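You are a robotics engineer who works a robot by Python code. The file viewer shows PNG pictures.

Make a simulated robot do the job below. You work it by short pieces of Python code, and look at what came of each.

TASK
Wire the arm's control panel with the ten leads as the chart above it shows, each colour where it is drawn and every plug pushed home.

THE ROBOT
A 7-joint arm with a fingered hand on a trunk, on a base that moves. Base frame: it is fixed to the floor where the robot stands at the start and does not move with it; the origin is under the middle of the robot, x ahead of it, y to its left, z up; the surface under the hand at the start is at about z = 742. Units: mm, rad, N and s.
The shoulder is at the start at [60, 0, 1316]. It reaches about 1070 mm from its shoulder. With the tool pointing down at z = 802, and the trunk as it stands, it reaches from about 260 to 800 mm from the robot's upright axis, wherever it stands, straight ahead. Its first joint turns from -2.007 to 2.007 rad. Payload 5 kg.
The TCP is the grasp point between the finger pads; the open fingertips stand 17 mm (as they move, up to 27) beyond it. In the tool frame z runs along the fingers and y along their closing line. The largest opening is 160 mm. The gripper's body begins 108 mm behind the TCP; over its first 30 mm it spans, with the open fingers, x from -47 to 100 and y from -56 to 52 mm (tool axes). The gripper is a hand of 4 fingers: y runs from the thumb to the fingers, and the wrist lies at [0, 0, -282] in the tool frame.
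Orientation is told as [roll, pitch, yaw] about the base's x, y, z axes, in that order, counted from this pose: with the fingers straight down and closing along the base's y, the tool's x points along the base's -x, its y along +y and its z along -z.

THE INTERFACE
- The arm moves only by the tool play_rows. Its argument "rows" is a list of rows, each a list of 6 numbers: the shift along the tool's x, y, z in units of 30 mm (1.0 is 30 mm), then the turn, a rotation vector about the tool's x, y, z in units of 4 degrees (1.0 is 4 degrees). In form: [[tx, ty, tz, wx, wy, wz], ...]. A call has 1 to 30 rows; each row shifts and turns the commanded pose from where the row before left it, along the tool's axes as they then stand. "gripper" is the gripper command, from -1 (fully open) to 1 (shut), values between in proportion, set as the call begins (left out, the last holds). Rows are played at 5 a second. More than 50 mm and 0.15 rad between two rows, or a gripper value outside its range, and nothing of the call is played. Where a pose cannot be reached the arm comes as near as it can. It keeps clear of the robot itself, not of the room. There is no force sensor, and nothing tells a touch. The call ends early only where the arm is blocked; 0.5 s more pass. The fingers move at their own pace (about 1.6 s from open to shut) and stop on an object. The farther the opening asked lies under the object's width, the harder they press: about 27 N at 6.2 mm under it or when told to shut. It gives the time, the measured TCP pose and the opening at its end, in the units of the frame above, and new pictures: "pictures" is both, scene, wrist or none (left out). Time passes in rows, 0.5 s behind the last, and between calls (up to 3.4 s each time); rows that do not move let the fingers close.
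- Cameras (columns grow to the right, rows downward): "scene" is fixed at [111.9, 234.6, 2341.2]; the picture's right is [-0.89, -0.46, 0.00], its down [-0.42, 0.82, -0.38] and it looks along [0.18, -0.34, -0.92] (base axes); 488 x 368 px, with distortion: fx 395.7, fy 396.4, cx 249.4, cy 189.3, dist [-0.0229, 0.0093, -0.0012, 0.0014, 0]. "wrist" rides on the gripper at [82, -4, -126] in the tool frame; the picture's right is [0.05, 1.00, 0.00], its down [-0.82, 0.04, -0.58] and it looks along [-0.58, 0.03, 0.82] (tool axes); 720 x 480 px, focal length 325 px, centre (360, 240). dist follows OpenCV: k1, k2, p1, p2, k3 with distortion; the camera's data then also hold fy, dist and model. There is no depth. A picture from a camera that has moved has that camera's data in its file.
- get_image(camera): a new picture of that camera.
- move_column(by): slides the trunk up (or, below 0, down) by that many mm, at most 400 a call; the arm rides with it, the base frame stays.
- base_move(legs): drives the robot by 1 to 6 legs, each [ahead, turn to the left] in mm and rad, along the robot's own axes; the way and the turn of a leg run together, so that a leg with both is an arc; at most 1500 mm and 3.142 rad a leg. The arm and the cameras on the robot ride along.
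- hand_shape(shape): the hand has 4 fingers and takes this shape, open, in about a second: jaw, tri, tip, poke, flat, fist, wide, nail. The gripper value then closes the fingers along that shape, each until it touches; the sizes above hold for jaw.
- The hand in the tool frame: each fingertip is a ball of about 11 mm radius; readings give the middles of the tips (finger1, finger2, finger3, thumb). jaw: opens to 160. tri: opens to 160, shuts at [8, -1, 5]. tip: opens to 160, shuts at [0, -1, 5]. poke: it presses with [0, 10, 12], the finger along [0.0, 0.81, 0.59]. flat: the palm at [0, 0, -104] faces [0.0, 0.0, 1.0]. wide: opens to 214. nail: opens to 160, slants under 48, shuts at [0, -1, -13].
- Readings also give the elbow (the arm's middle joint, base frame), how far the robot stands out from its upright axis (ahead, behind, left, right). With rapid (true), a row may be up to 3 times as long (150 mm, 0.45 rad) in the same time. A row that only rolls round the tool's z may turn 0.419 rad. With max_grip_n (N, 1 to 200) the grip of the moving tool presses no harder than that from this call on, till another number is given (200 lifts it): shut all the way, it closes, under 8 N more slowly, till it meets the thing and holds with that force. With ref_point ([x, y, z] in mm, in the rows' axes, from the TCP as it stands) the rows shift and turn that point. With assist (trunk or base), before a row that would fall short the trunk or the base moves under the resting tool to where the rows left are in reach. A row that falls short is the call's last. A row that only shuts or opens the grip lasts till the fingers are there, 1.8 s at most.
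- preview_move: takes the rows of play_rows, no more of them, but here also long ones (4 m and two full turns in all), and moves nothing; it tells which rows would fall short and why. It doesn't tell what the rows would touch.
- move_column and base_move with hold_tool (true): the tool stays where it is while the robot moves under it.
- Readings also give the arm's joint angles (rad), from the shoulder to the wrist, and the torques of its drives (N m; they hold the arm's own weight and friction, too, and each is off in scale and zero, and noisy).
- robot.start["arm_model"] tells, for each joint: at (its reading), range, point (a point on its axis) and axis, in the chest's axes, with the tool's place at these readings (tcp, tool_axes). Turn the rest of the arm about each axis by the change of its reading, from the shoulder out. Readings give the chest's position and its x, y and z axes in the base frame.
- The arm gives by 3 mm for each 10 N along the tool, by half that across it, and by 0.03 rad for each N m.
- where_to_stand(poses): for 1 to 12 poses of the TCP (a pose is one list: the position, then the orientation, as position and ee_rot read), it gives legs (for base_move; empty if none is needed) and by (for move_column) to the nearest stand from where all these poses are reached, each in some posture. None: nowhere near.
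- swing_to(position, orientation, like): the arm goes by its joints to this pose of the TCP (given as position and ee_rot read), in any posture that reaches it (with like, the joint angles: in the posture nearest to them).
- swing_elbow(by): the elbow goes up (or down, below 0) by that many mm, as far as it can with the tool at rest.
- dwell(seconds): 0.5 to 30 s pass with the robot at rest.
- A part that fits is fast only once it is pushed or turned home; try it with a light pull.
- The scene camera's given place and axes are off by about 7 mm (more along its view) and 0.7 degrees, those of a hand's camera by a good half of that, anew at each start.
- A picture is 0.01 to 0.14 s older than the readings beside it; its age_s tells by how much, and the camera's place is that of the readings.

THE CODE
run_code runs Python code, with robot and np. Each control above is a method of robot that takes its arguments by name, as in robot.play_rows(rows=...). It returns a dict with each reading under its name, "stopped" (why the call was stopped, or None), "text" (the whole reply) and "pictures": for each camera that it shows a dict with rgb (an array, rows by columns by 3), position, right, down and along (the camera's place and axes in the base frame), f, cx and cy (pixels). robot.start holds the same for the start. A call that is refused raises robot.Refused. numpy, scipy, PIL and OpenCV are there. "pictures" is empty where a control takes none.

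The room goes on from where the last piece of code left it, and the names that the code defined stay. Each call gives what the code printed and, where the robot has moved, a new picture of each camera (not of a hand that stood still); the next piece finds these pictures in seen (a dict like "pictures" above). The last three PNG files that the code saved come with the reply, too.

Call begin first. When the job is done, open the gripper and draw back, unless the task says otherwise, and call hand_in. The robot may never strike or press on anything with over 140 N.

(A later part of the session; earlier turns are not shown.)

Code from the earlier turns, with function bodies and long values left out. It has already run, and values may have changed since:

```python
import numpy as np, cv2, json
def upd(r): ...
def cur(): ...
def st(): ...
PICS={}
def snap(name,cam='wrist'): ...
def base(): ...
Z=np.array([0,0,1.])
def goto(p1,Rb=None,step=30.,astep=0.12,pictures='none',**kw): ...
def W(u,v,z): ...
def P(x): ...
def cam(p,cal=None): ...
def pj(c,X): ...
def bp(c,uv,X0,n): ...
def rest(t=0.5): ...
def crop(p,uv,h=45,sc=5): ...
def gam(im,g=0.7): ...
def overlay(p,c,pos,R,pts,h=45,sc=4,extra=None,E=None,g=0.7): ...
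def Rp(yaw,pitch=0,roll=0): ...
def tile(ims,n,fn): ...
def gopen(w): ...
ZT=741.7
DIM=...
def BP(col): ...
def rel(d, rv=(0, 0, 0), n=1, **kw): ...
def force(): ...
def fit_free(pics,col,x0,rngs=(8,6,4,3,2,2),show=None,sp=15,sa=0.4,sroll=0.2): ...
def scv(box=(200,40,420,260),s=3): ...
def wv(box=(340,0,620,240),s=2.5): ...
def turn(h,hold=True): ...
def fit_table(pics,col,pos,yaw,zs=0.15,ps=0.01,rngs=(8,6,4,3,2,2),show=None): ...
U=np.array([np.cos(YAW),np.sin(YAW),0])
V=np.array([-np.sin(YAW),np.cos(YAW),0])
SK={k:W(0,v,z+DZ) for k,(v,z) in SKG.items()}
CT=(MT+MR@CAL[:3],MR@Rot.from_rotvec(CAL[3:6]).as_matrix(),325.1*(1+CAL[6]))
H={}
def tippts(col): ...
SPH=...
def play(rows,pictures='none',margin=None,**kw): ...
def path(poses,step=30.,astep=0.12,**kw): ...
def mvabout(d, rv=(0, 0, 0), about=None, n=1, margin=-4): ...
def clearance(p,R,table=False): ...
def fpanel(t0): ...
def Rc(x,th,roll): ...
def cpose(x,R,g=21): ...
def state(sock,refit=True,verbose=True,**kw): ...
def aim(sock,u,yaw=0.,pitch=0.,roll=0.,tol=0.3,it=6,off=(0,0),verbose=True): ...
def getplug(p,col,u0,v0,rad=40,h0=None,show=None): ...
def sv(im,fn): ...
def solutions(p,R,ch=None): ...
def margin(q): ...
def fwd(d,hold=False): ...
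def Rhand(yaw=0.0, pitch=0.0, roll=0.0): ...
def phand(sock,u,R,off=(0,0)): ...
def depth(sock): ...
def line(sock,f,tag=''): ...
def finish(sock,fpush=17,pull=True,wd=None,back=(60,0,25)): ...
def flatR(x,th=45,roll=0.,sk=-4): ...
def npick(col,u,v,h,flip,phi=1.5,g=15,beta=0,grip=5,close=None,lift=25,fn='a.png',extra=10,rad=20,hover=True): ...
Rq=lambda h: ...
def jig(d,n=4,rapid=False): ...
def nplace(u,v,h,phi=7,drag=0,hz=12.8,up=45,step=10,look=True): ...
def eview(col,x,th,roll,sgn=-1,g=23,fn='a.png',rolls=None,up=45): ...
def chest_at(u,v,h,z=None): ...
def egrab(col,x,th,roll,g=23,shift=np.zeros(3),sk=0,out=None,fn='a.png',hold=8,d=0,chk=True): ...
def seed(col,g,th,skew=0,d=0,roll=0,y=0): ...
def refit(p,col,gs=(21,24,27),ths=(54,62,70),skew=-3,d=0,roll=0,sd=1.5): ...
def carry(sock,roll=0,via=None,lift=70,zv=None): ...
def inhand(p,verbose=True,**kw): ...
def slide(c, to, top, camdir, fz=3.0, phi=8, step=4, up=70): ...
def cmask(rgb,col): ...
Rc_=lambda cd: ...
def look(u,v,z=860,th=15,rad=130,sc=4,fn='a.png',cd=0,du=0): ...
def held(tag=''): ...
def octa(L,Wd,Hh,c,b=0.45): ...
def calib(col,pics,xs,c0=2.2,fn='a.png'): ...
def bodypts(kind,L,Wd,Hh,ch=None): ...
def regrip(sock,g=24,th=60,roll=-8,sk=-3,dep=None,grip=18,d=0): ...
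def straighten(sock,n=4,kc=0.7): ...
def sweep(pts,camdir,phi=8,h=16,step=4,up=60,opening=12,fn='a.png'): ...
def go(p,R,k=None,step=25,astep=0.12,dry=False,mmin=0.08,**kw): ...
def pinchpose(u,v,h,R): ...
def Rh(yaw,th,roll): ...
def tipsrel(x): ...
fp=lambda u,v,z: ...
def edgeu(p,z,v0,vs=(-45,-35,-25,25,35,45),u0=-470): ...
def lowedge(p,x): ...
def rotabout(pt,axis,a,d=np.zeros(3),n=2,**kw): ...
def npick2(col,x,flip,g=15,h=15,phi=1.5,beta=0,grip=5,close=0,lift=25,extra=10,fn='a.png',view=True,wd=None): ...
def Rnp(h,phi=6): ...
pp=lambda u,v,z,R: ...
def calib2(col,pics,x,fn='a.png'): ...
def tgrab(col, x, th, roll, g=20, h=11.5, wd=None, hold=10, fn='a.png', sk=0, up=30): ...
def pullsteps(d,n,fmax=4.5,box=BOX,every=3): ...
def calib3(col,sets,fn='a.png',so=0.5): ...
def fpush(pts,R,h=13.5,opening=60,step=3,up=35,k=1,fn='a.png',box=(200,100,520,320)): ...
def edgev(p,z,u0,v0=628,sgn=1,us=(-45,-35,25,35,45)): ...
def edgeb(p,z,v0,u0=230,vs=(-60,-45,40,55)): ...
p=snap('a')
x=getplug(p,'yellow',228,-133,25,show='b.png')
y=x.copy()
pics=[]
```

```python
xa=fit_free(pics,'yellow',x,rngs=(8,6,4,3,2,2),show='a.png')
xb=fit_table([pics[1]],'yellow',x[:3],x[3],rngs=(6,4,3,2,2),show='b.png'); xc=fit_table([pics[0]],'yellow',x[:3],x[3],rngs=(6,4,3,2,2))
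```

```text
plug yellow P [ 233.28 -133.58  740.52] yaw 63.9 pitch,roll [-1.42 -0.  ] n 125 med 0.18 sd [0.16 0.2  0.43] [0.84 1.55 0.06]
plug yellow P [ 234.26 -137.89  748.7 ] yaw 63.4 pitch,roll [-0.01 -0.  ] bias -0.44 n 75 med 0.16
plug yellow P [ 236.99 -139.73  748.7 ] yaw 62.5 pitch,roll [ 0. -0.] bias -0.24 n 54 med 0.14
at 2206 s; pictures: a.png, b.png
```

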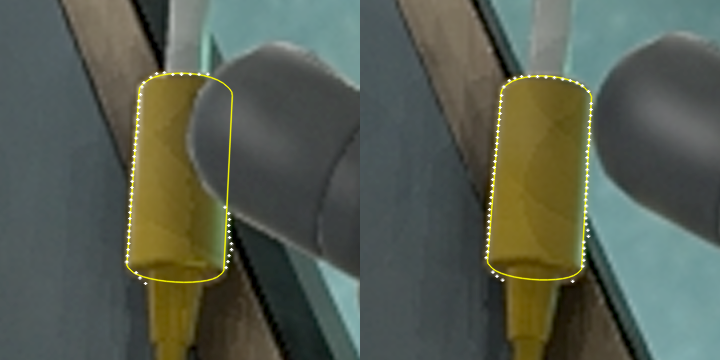

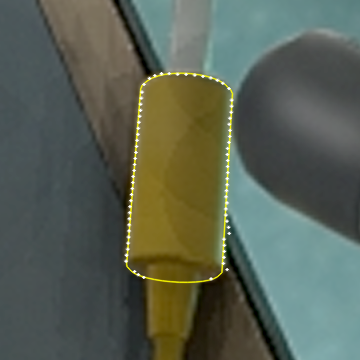

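```python
xb[4:]=0; xb[:3]+=V*0.8
egrab('yellow',xb,54,22,g=21.5,shift=Z*0.3,sk=5,out=U,hold=9)
```

```text
table clearance [42. 55. 11. 63. 62. 39. 18. 41. 21. 16.]
tips [ -0.9   0.2 -45.9  19.5] [-0.3  0.3 -1.4]
10.2 [[29.9, 113.4, -4.2], [-0.1, 16.8, 6.3], [-29.4, 112.2, -6.5], [0.4, -16.4, 4.6]] [ 0.3  0.5 -2.5]
8.7 [[30.3, 105.2, 0.1], [-0.1, 15.9, 7.0], [-29.2, 105.0, 1.0], [0.4, -16.4, 4.6]]
   in hand: g 20.0 d 1.4 th 54.2 skew -2.6 y -0.1 [119, 76, -0.19, 0.15]
at 2216 s; pictures: scene, wrist, a.png
```

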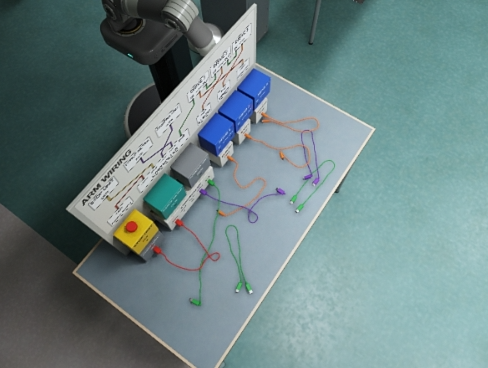

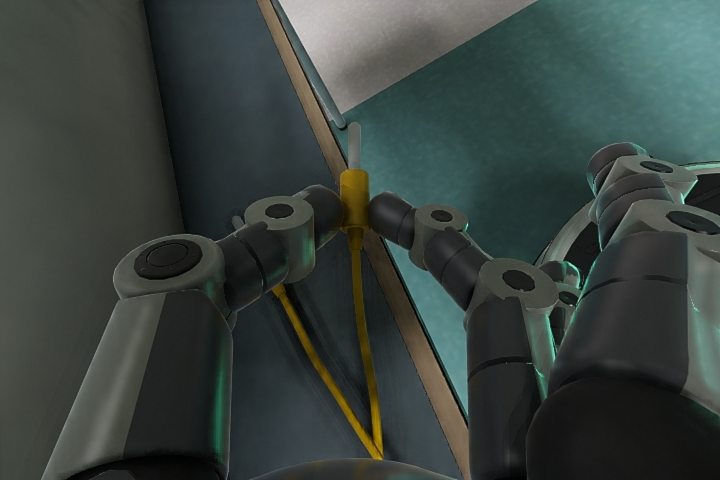

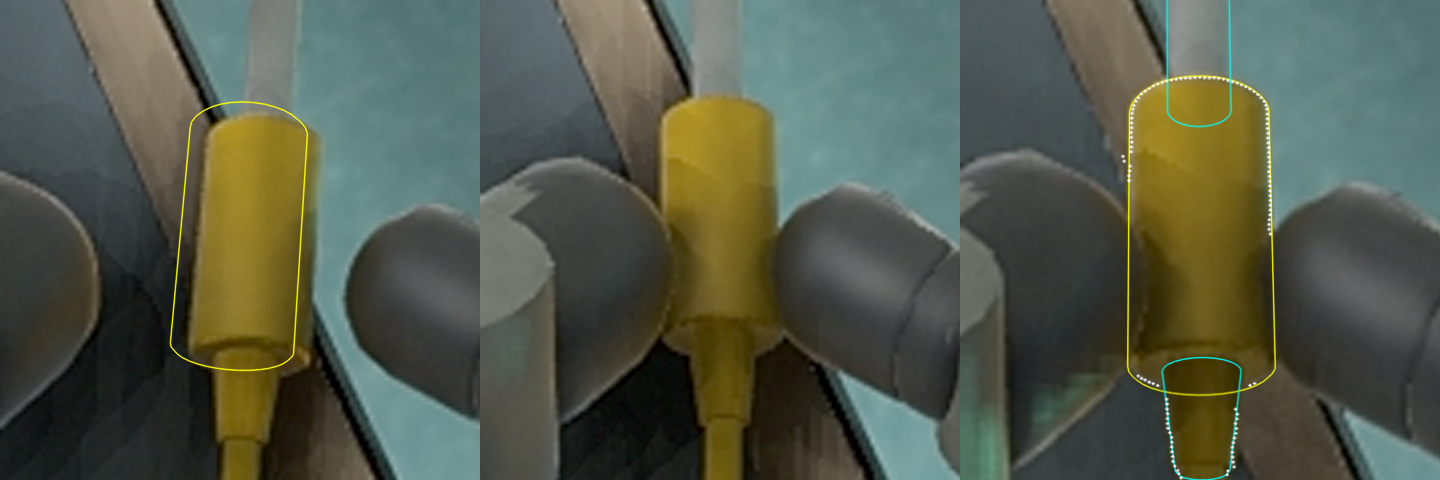

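```python
Ry=Rh(85,54,8); go(W(240,-120,ZT+150),Rh(80,54,18),step=12); go(W(240,-60,ZT+290),Ry,step=12); i0=wv((200,120,520,480),1.5)
upd(robot.move_column(by=200)); rest(); p=snap('h1'); im=inhand(p); st(); tile([i0,cv2.resize(wv((200,120,520,480),1.5),(480,540)),cv2.resize(im,(480,540))],3,'a.png')
```

```text
in hand: g 20.4 d 1.3 th 53.3 skew -2.5 y -0.5 [134, 78, -0.27, 0.19]
pos [818.8, -371.1, 1233.2] rot [-0.177, 0.926, -1.987] open 8.0 q [-1.1, 0.382, 0.438, 2.248, 2.241, -1.395, 1.506] t 2225.7
at 2226 s; pictures: scene, wrist, a.png
```

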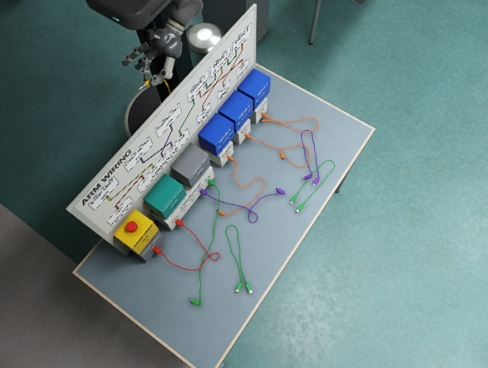

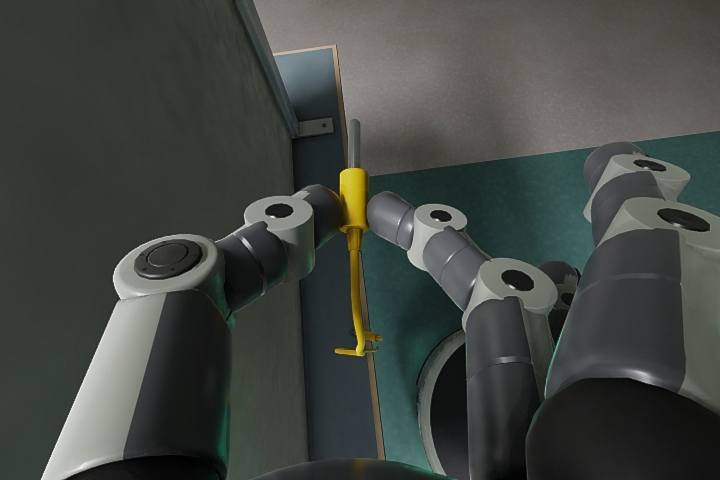

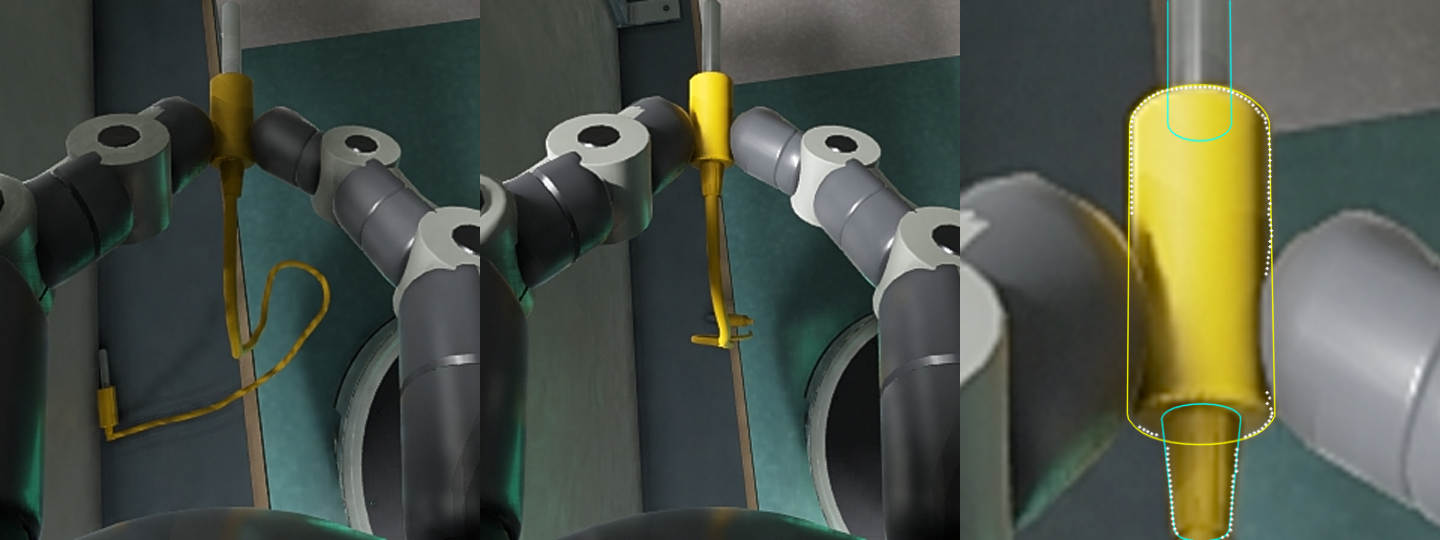

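```python
go(W(290,-30,1290),Ry,step=12); rest(1); i0=wv((200,120,520,480),1.5)
fwd(1425); p=snap('h1'); inhand(p); turn(180,hold=False); p=snap('h1'); im=inhand(p); print(P(cur()[0])); st()
tile([i0,cv2.resize(wv((200,120,520,480),1.5),(480,540)),cv2.resize(im,(480,540))],3,'a.png')
```

```text
base [ 611.95 1041.14] 91.2 None []
   in hand: g 20.4 d 1.5 th 51.0 skew -2.3 y -0.4 [134, 79, -0.56, 0.07]
base [ 611.93 1039.02] 180.0 None []
   in hand: g 20.8 d 1.0 th 51.8 skew -2.9 y -0.4 [133, 81, -0.54, 0.21]
[ 263.29  701.76 1288.9 ]
pos [941.4, 380.8, 1288.9] rot [-0.169, 0.933, -0.416] open 8.8 q [-0.991, 0.145, 0.435, 2.358, 2.246, -1.285, 1.297] t 2242.8
at 2243 s; pictures: scene, wrist, a.png
```

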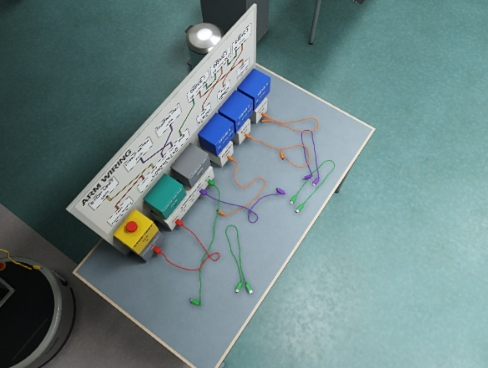

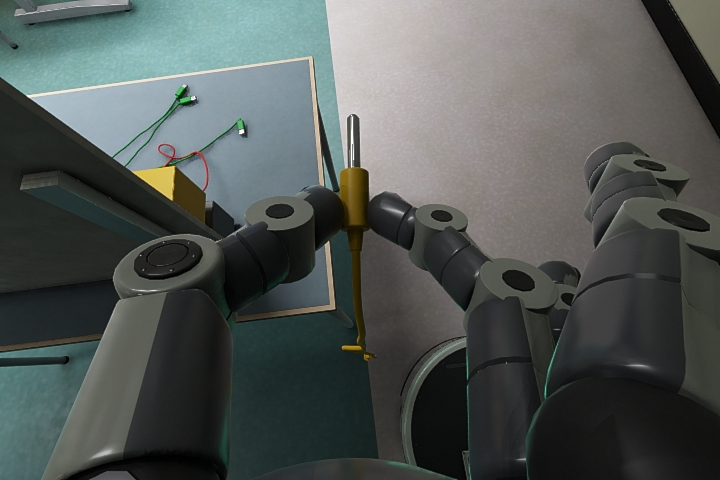

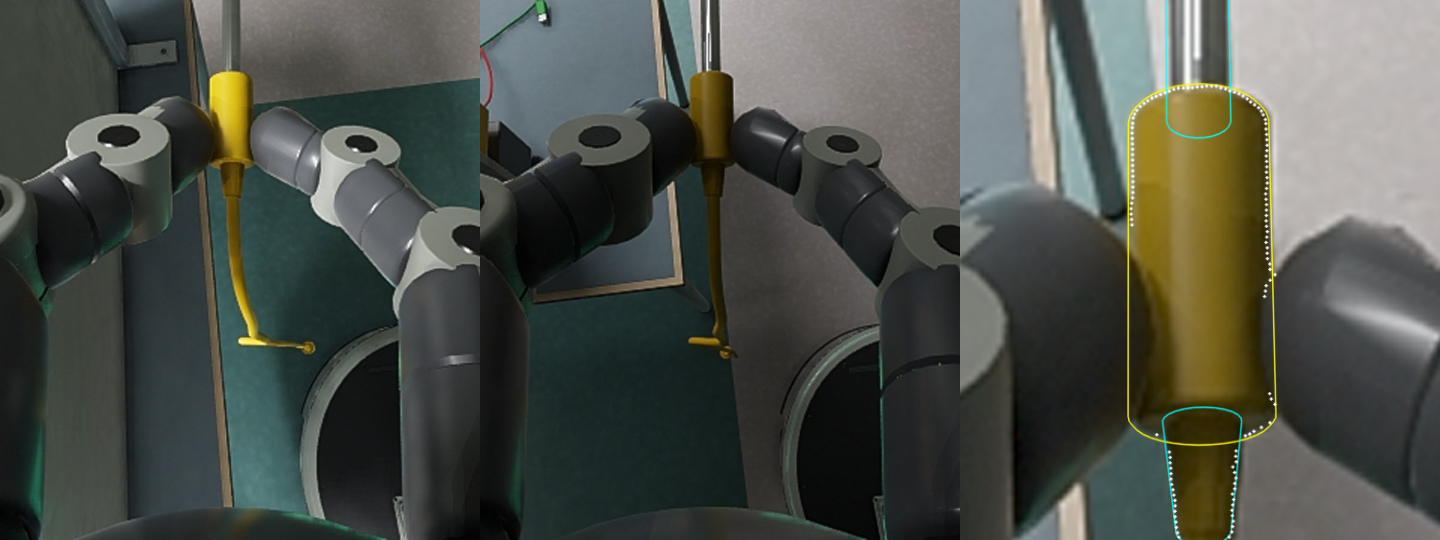

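```python
fwd(1462); p=snap('h1'); inhand(p); turn(-90,hold=False); b=P(np.r_[base()[:2],0]); fwd(b[1]-400); rest(1); p=snap('h1'); im=inhand(p); print(P(cur()[0])); st(); sv(im,'a.png')
```

```text
base [-846.51 1042.65] -179.6 None []
   in hand: g 21.6 d 1.4 th 53.8 skew -2.7 y -0.7 [133, 81, -0.8, 0.18]
base [-847.75 1040.57] -90.2 None []
base [-850.35  397.49] -90.2 None []
   in hand: g 20.7 d 0.9 th 48.7 skew -2.2 y -0.8 [137, 79, -0.41, 0.19]
[-513.91   50.47 1290.  ]
pos [85.6, -163.1, 1290.0] rot [-0.165, 0.934, 1.151] open 7.6 q [-0.991, 0.147, 0.435, 2.358, 2.246, -1.285, 1.297] t 2263.6
at 2264 s; pictures: scene, wrist, a.png
```

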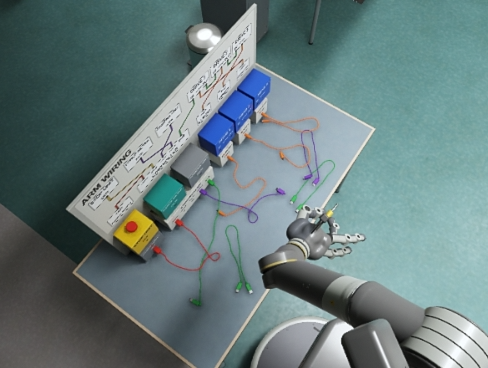

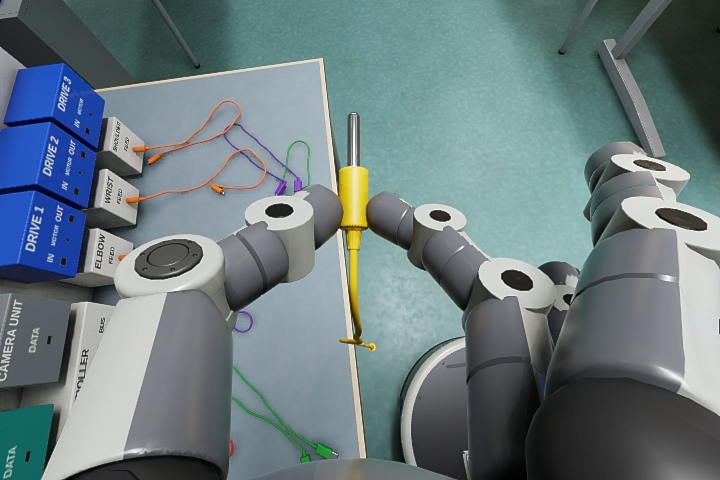

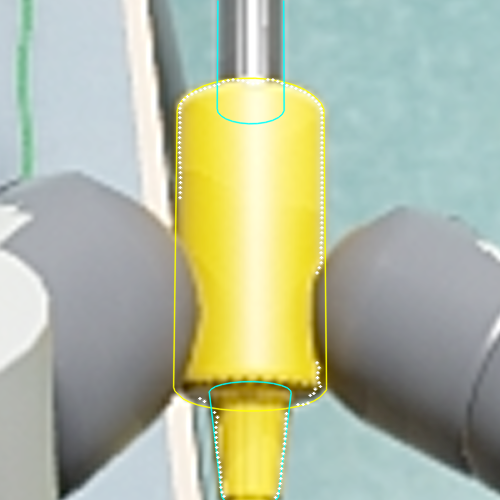

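```python
c=cam(p); e=bp(c,(373,347),W(0,0,800),Z); off=P(e)-P(cur()[0]); print(off)
R=Rh(-80,52,0); go(W(-425-off[0]+15,-20-off[1],1290),R,step=10); rest(2); p=snap('h1')
sv(cv2.resize(p['rgb'][260:420,280:440],None,fx=5,fy=5,interpolation=cv2.INTER_CUBIC),'a.png'); sv(scv((230,190,350,300),7),'b.png')
```

```text
[   7.17   50.66 -490.  ]
at 2270 s; pictures: scene, wrist, a.png, b.png
```

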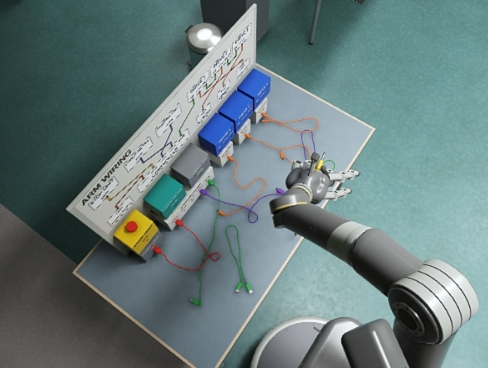

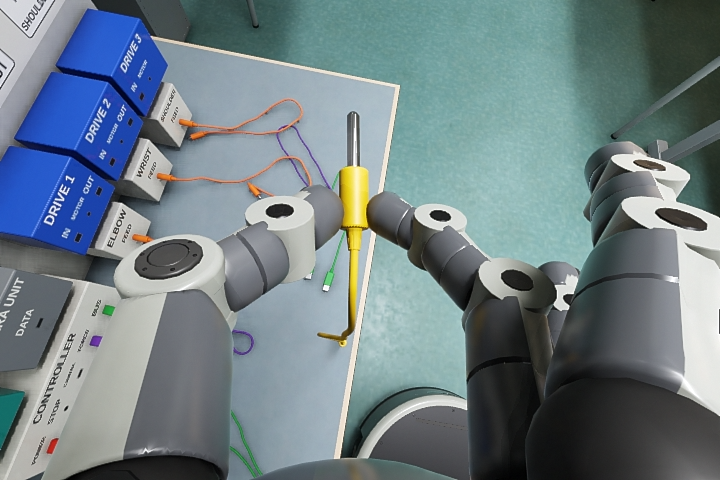

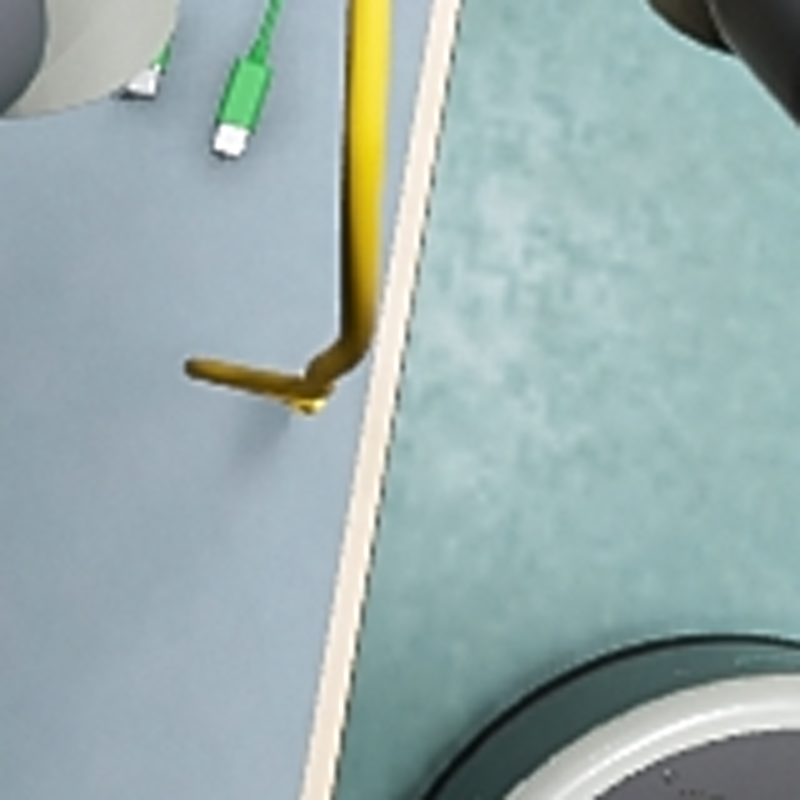

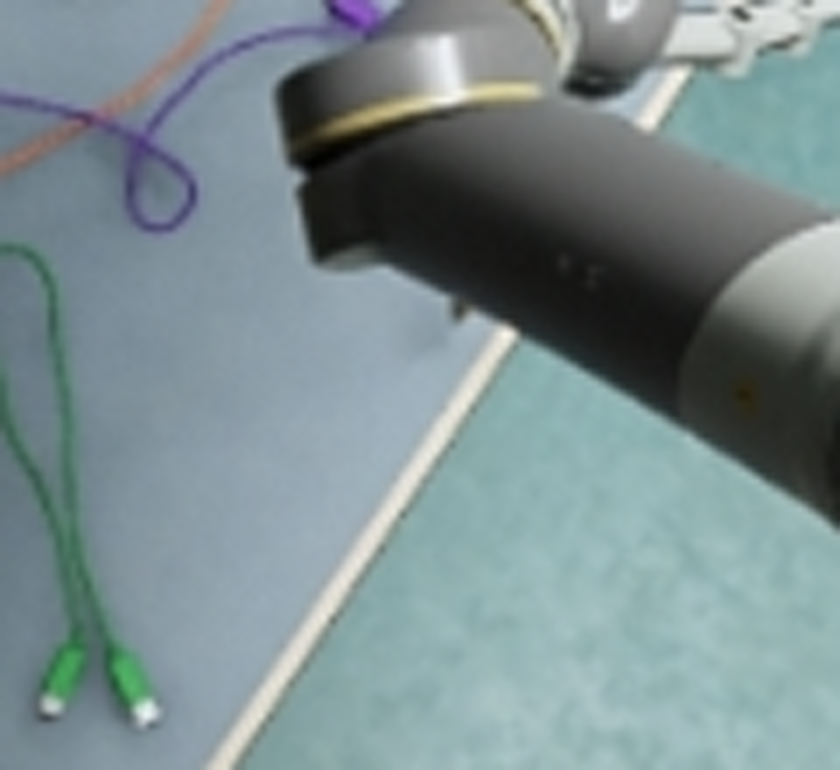

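```python
def wb(q=(350,340),h=80): return crop(snap('wb'),q,h,3)
ims=[]
rel(-Z*18,n=4); ims.append(wb()); rel(V*50-Z*14,n=8); ims.append(wb((350,320))); rel(V*60-Z*35,n=8); ims.append(wb((350,300))); rel(V*30-Z*60,n=8); ims.append(wb((350,290)))
tile(ims,4,'a.png'); sv(scv((230,190,350,300),7),'b.png'); st()
```

```text
pos [185.5, -159.0, 1162.8] rot [0.057, 0.913, 1.619] open 7.6 q [-1.117, 0.548, 0.38, 2.229, 1.92, -1.248, 1.374] t 2278.6
at 2279 s; pictures: scene, wrist, a.png, b.png
```

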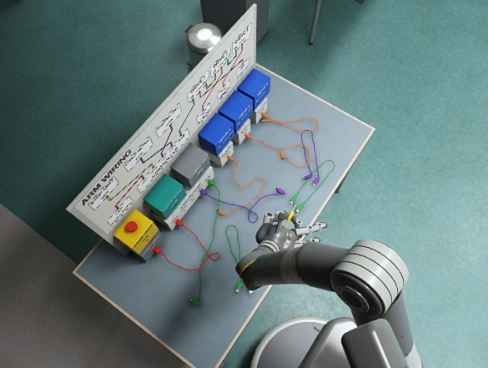

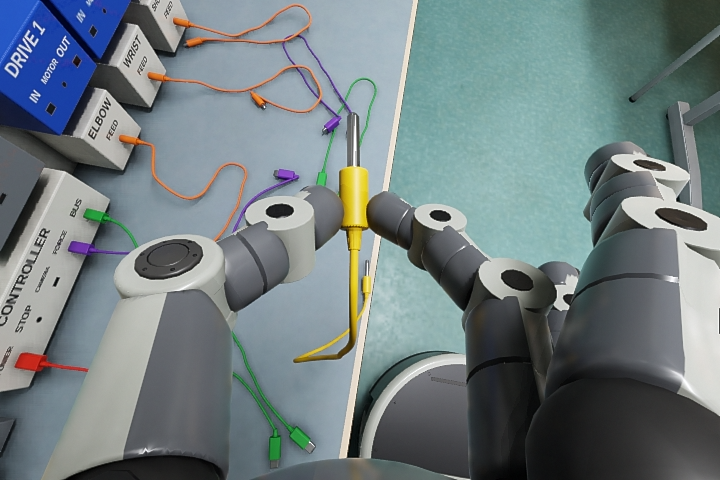

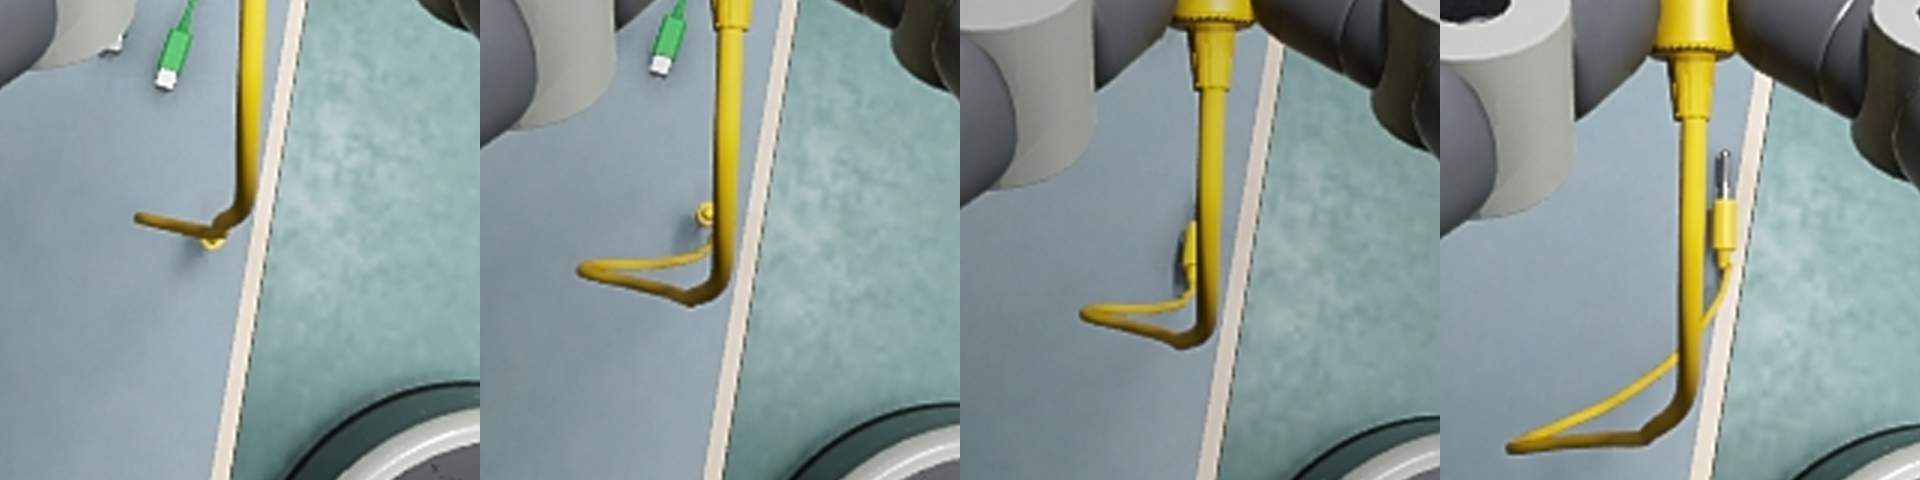

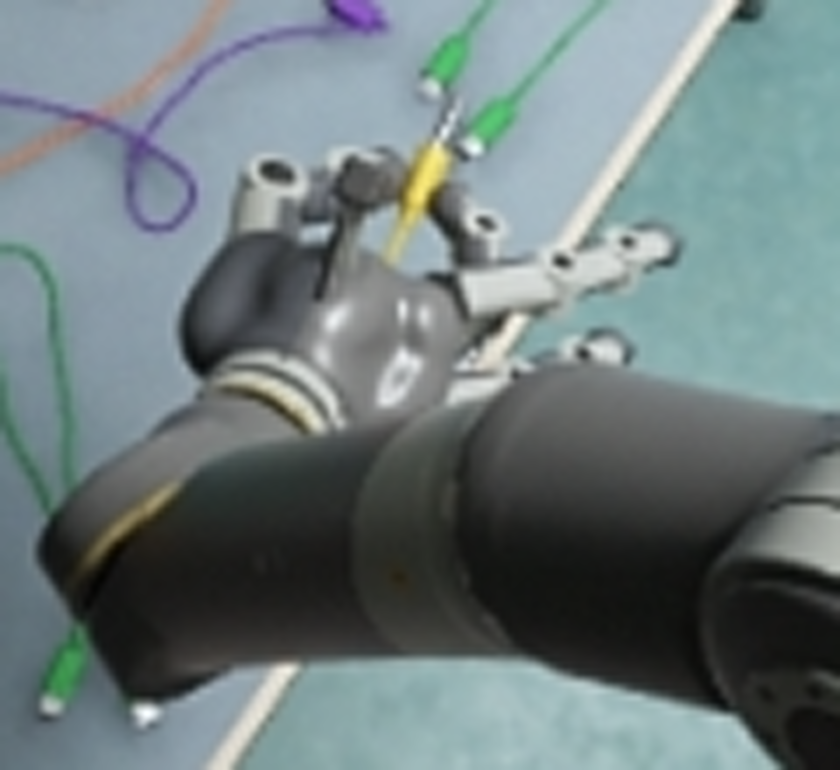

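```python
go(W(-300,120,ZT+370),Rh(-45,52,0),step=12); upd(robot.move_column(by=-200)); go(W(-190,165,ZT+110),Rhand(roll=-2),step=12,astep=0.08); rest(); p=snap('h1')
im=inhand(p,rngs=(4,3,2,2)); st()
sv(overlay(p,CT,H['hp']+H['hR'][:,0]*12,H['hR'],BP('yellow')-[12,0,0],h=70,sc=6,extra=[H['hp']+tippts('yellow')@H['hR'].T]),'a.png')
```

```text
in hand: g 20.9 d 1.2 th 52.0 skew -2.5 y -0.4 [131, 77, -0.49, 0.25]
pos [423.4, -92.5, 852.5] rot [0.117, 0.847, 3.053] open 7.7 q [-0.813, 0.923, 0.511, 1.984, 0.22, -0.576, 1.04] t 2288.6
at 2289 s; pictures: scene, wrist, a.png
```

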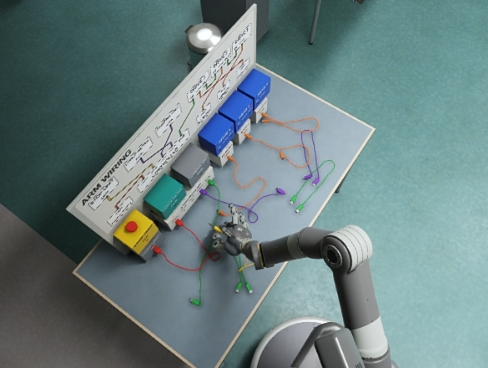

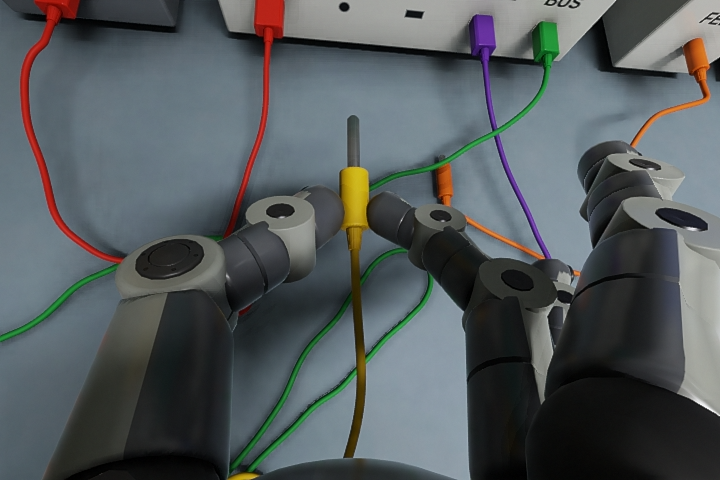

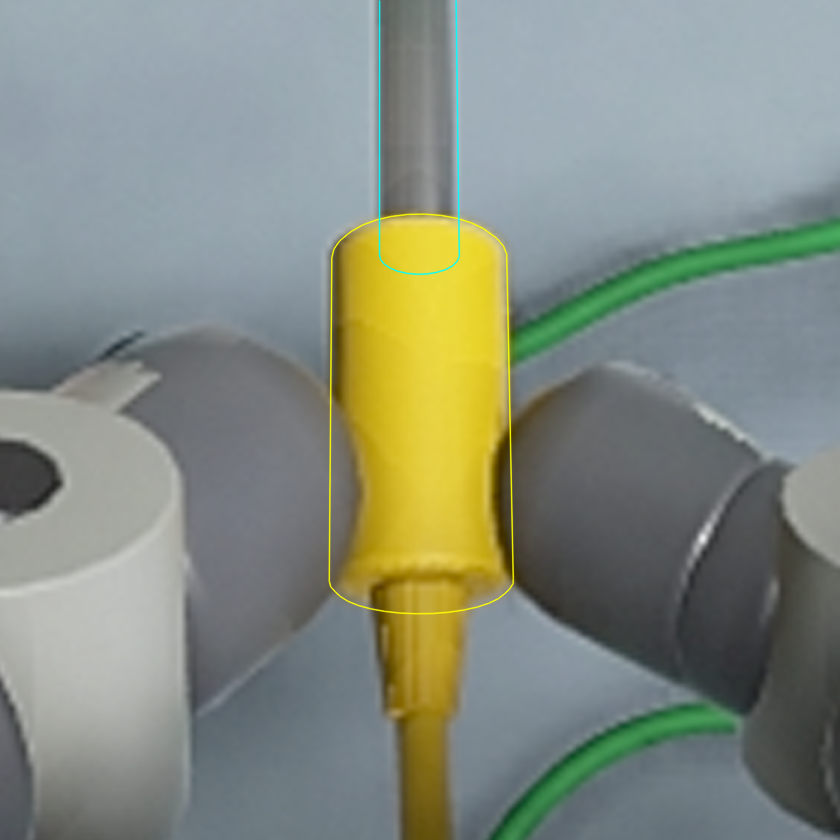

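```python
def yview(p,c=None,sock=None,box=(313,85,393,255),sc=5):
    im=gam(cv2.resize(p['rgb'][box[1]:box[3],box[0]:box[2]],None,fx=sc,fy=sc,interpolation=cv2.INTER_CUBIC)).copy(); f=lambda q:((q-box[:2]+0.5)*sc-0.5)
    for pts,colr in ((BP(H['col']),(255,0,255)),(tippts(H['col']),(0,255,255))):
        q=f(pj(CT,H['hp']+pts@H['hR'].T)).astype(np.float32); cv2.polylines(im,[(cv2.convexHull(q)*16).astype(np.int32)],True,colr,1,cv2.LINE_AA,4)
    if sock: q=f(pj(c,SK[sock])); cv2.drawMarker(im,(int(q[0]),int(q[1])),(0,255,0),cv2.MARKER_CROSS,14,1)
    return im
ims=[yview(p)]
R=Rhand(roll=-2); path([(phand('cs',-60,R)+Z*10,R),(phand('cs',-18,R),R)],step=12); rest(); state('cs'); ims.append(yview(PICS['st'],H['c'],'cs')); tile(ims,2,'a.png')
```

```text
tip [-18.64   1.44   1.14] roll,up,left [-2.1  1.4  1. ] idle -49.1 k 30 | g 20.7 d 1.1 th 50.8 skew -3.1 y -0.5 [134, 78, -0.49, 0.2]
at 2292 s; pictures: scene, wrist, a.png
```

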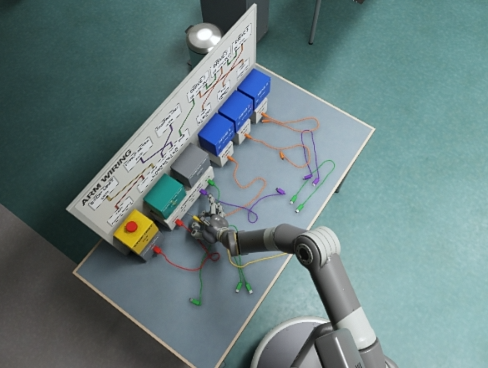

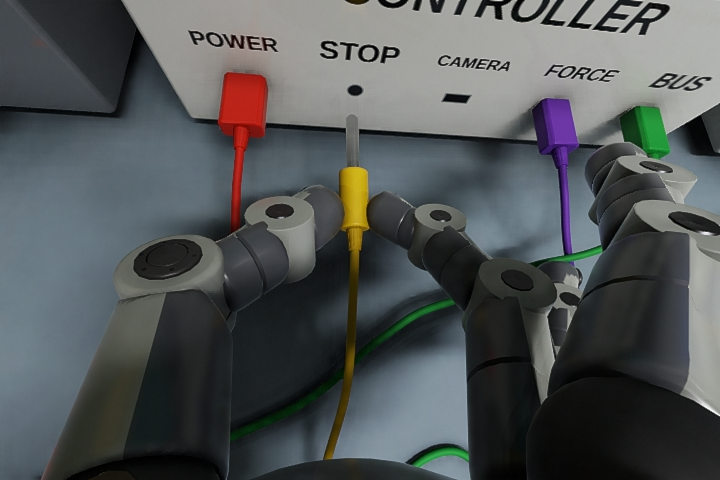

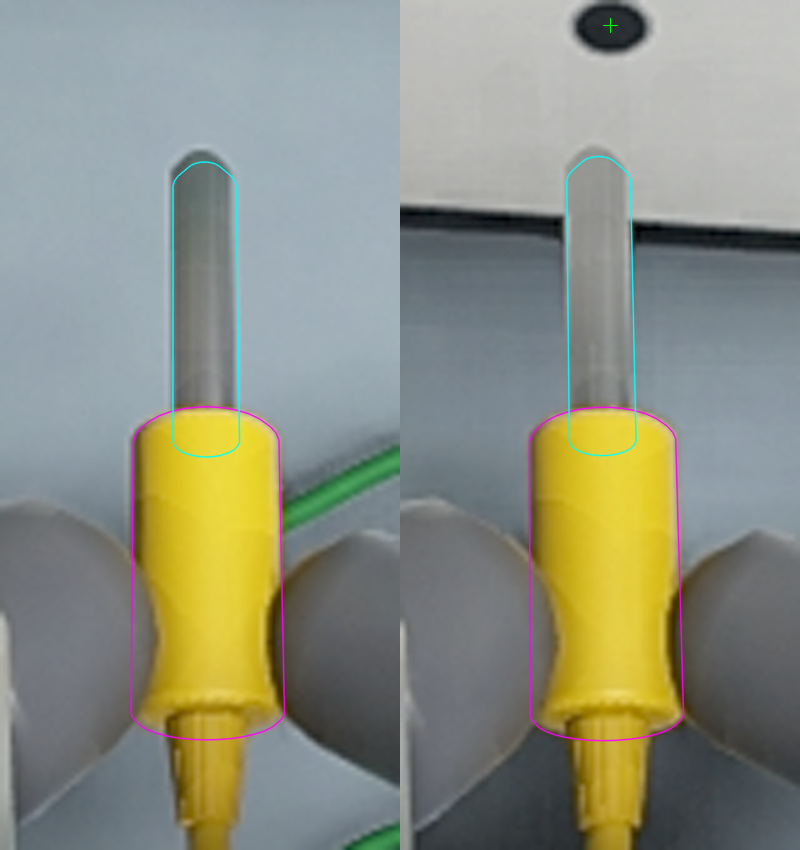

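```python
DIM['yellow']=('cyl',28,14,14,30.4)
aim('cs',-4,roll=-2,off=(0,-0.5),tol=0.4,it=5); i0=yview(PICS['st'],H['c'],'cs')
H['t0']=(force()[1]+(rest(),force()[1])[1])/2; ims=[i0]
for i in range(9):
    e=H['e']-[0,0,-0.5]; lat=-0.6*e[1:]*(np.abs(e[1:])>0.3) if e[0]<-0.5 else np.zeros(2)
    mvabout([1.4,*lat],margin=-3); state('cs',verbose=False); f=fpanel(H['t0']); line('cs',f); ims.append(yview(PICS['st'],H['c'],'cs'))
    if depth('cs')>5 or f[0]<-5: break
tile(ims[-5:],5,'a.png')
```

```text
tip [-18.23   1.51   1.01] roll,up,left [-2.1  1.2  1. ] idle -49.1 k 30 | g 20.7 d 1.1 th 50.9 skew -3.2 y -0.5 [134, 78, -0.46, 0.19]
tip [-4.09 -1.18 -1.  ] roll,up,left [-1.6 -0.  -0.6] idle -34.6 k 40 | g 20.9 d 1.3 th 50.9 skew -2.7 y -0.6 [135, 78, -0.47, 0.17]
tip [-3.58 -1.11 -0.82] roll,up,left [-1.7  0.2 -1.4] idle -35.5 k 40 | g 21.0 d 1.4 th 50.7 skew -1.8 y -0.8 [140, 82, -0.51, 0.22]
tip [-3.24  0.17 -0.82] roll,up,left [-1.8 -0.6 -0.5] idle -33.7 k 41 | g 21.1 d 1.4 th 51.5 skew -1.9 y -0.8 [138, 81, -0.49, 0.21]
 dep -2.4 e [-2.3  0.6 -0.2] ang [-2.4 -0.   0.6] idle -31 F [ 1.9 -0.6 -1.4] | g 21.2 d 1.5 th 50.8 skew -2.4 y -0.6 [137,  0.19
 dep -0.6 e [-0.8  0.2  0.4] ang [-2.3  0.2  0.6] idle -30 F [ 0.5 -0.6 -0.4] | g 21.2 d 1.5 th 50.5 skew -2.4 y -0.6 [139,  0.21
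 dep -0.6 e [ 0.2 -0.1 -2.2] ang [-2.4 -1.3 -0.1] idle -27 F [ 1.2 -0.3 -1. ] | g 21.3 d 1.3 th 52.1 skew -1.9 y -0.5 [132,  0.21
 dep 0.7 e [ 1.5  0.2 -2.1] ang [-2.4 -0.7  0.8] idle -28 F [ 1.4 -0.4 -1.5] | g 20.9 d 1.3 th 51.4 skew -2.7 y -0.5 [136,  0.21
 dep 2.4 e [ 3.1 -0.3 -1. ] ang [-2.4  0.4  0.4] idle -26 F [ 0.  -0.1 -0.4] | g 20.9 d 1.3 th 50.3 skew -2.3 y -0.5 [137,  0.22
 dep 4.3 e [ 5.1 -0.6 -1.1] ang [-2.4  0.8  0.1] idle -23 F [ 1.7 -0.8 -1.2] | g 20.9 d 1.5 th 49.9 skew -1.9 y -0.6 [134,  0.21
 dep 6.4 e [ 6.6 -0.3 -0.2] ang [-2.4  0.4  0.5] idle -24 F [-0.1 -0.   0.1] | g 21.0 d 1.5 th 50.3 skew -2.3 y -0.5 [140,  0.24
at 2300 s; pictures: scene, wrist, a.png
```

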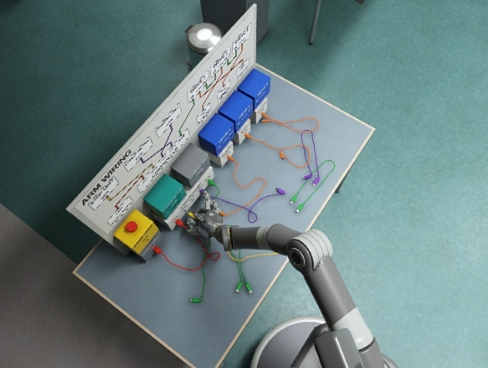

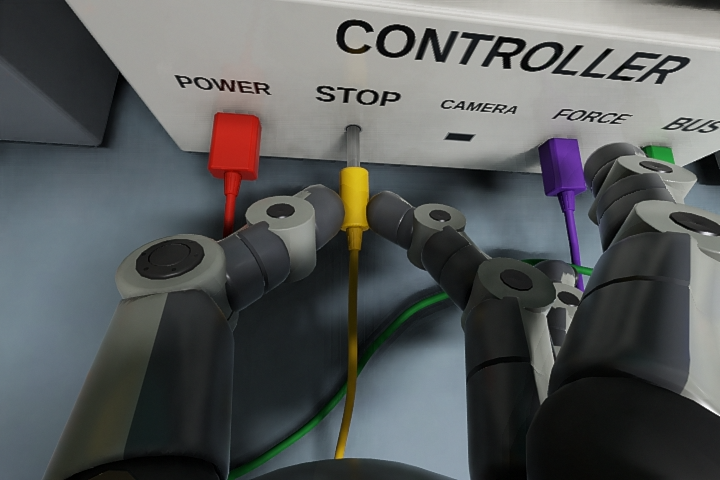

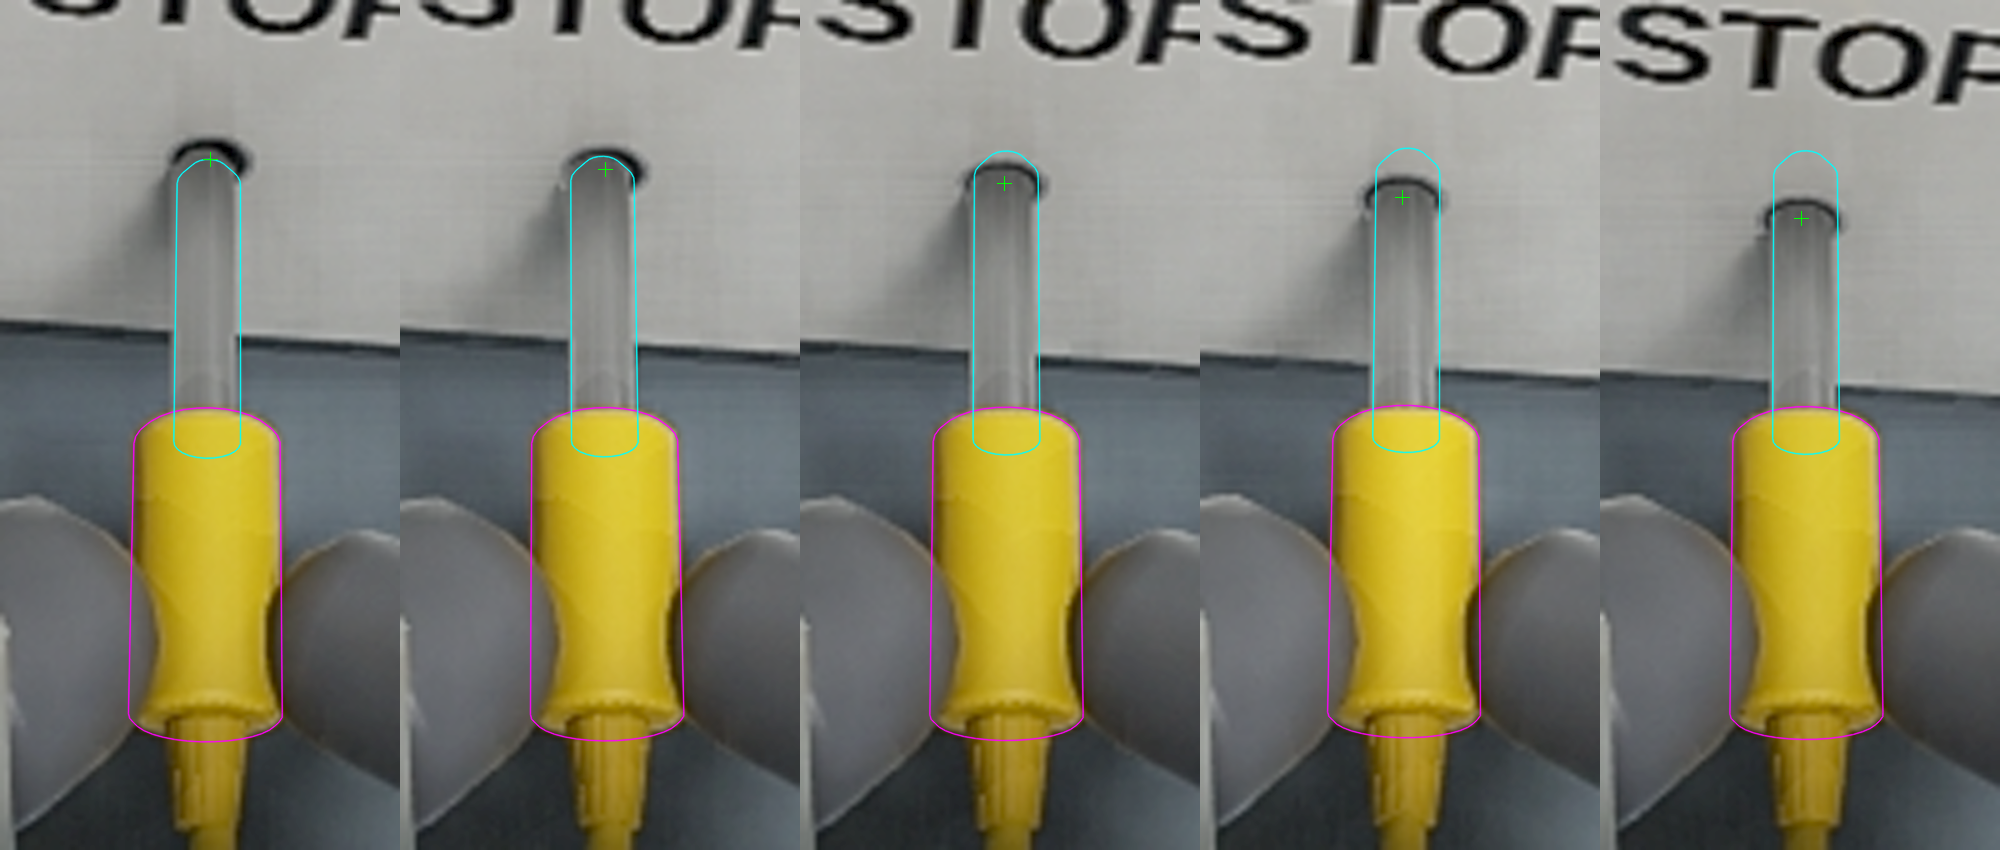

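```python
def slidein(sock,to,step=2.5,fmax=6,n=10,show=True):
    ims=[]; L=DIM[H['col']][4]
    for i in range(n):
        fr=P(H['tip']-(L+10)*H['Rw'][:,0])-P(SK[sock]); lat=np.clip(-0.5*fr[1:]*(np.abs(fr[1:])>0.4),-.7,.7)
        mvabout([step,*lat],margin=-3); state(sock,verbose=False); f=fpanel(H['t0']); line(sock,f,str(fr[1:].round(1))); ims.append(yview(PICS['st'],H['c'],sock))
        if depth(sock)>to or f[0]<-fmax: break
    if show: tile(ims[-4:],len(ims[-4:]),'a.png')
slidein('cs',19)
```

```text
[-0.7 -0.5] dep 7.9 e [ 8.5 -0.3 -1.1] ang [-2.4  0.1  0.2] idle -21 F [ 1.5 -0.6 -1.8] | g 21.1 d 1.5 th 50.6 skew -2.1 y -0.4 [137,  0.25
[-0.5 -1.1] dep 8.8 e [ 9.  -0.4 -1.3] ang [-2.4 -1.5  0. ] idle -19 F [-5.7 -0.   2.3] | g 20.7 d 1.5 th 52.2 skew -2.0 y -0.0 [130,  0.23
[-0.5 -0.3] dep 8.9 e [ 9.4 -0.5 -1.8] ang [-2.4 -1.7  0.1] idle -15 F [-5.2 -0.8  0. ] | g 20.4 d 1.6 th 52.3 skew -2.1 y -0.1 [121,  0.27
[-0.5 -0.7] dep 10.7 e [11.  -0.5 -1.8] ang [-2.3 -2.3 -0.4] idle -14 F [-7.8 -1.1  0.5] | g 20.2 d 1.7 th 52.9 skew -1.7 y -0.1 [121,  0.23
at 2303 s; pictures: scene, wrist, a.png
```

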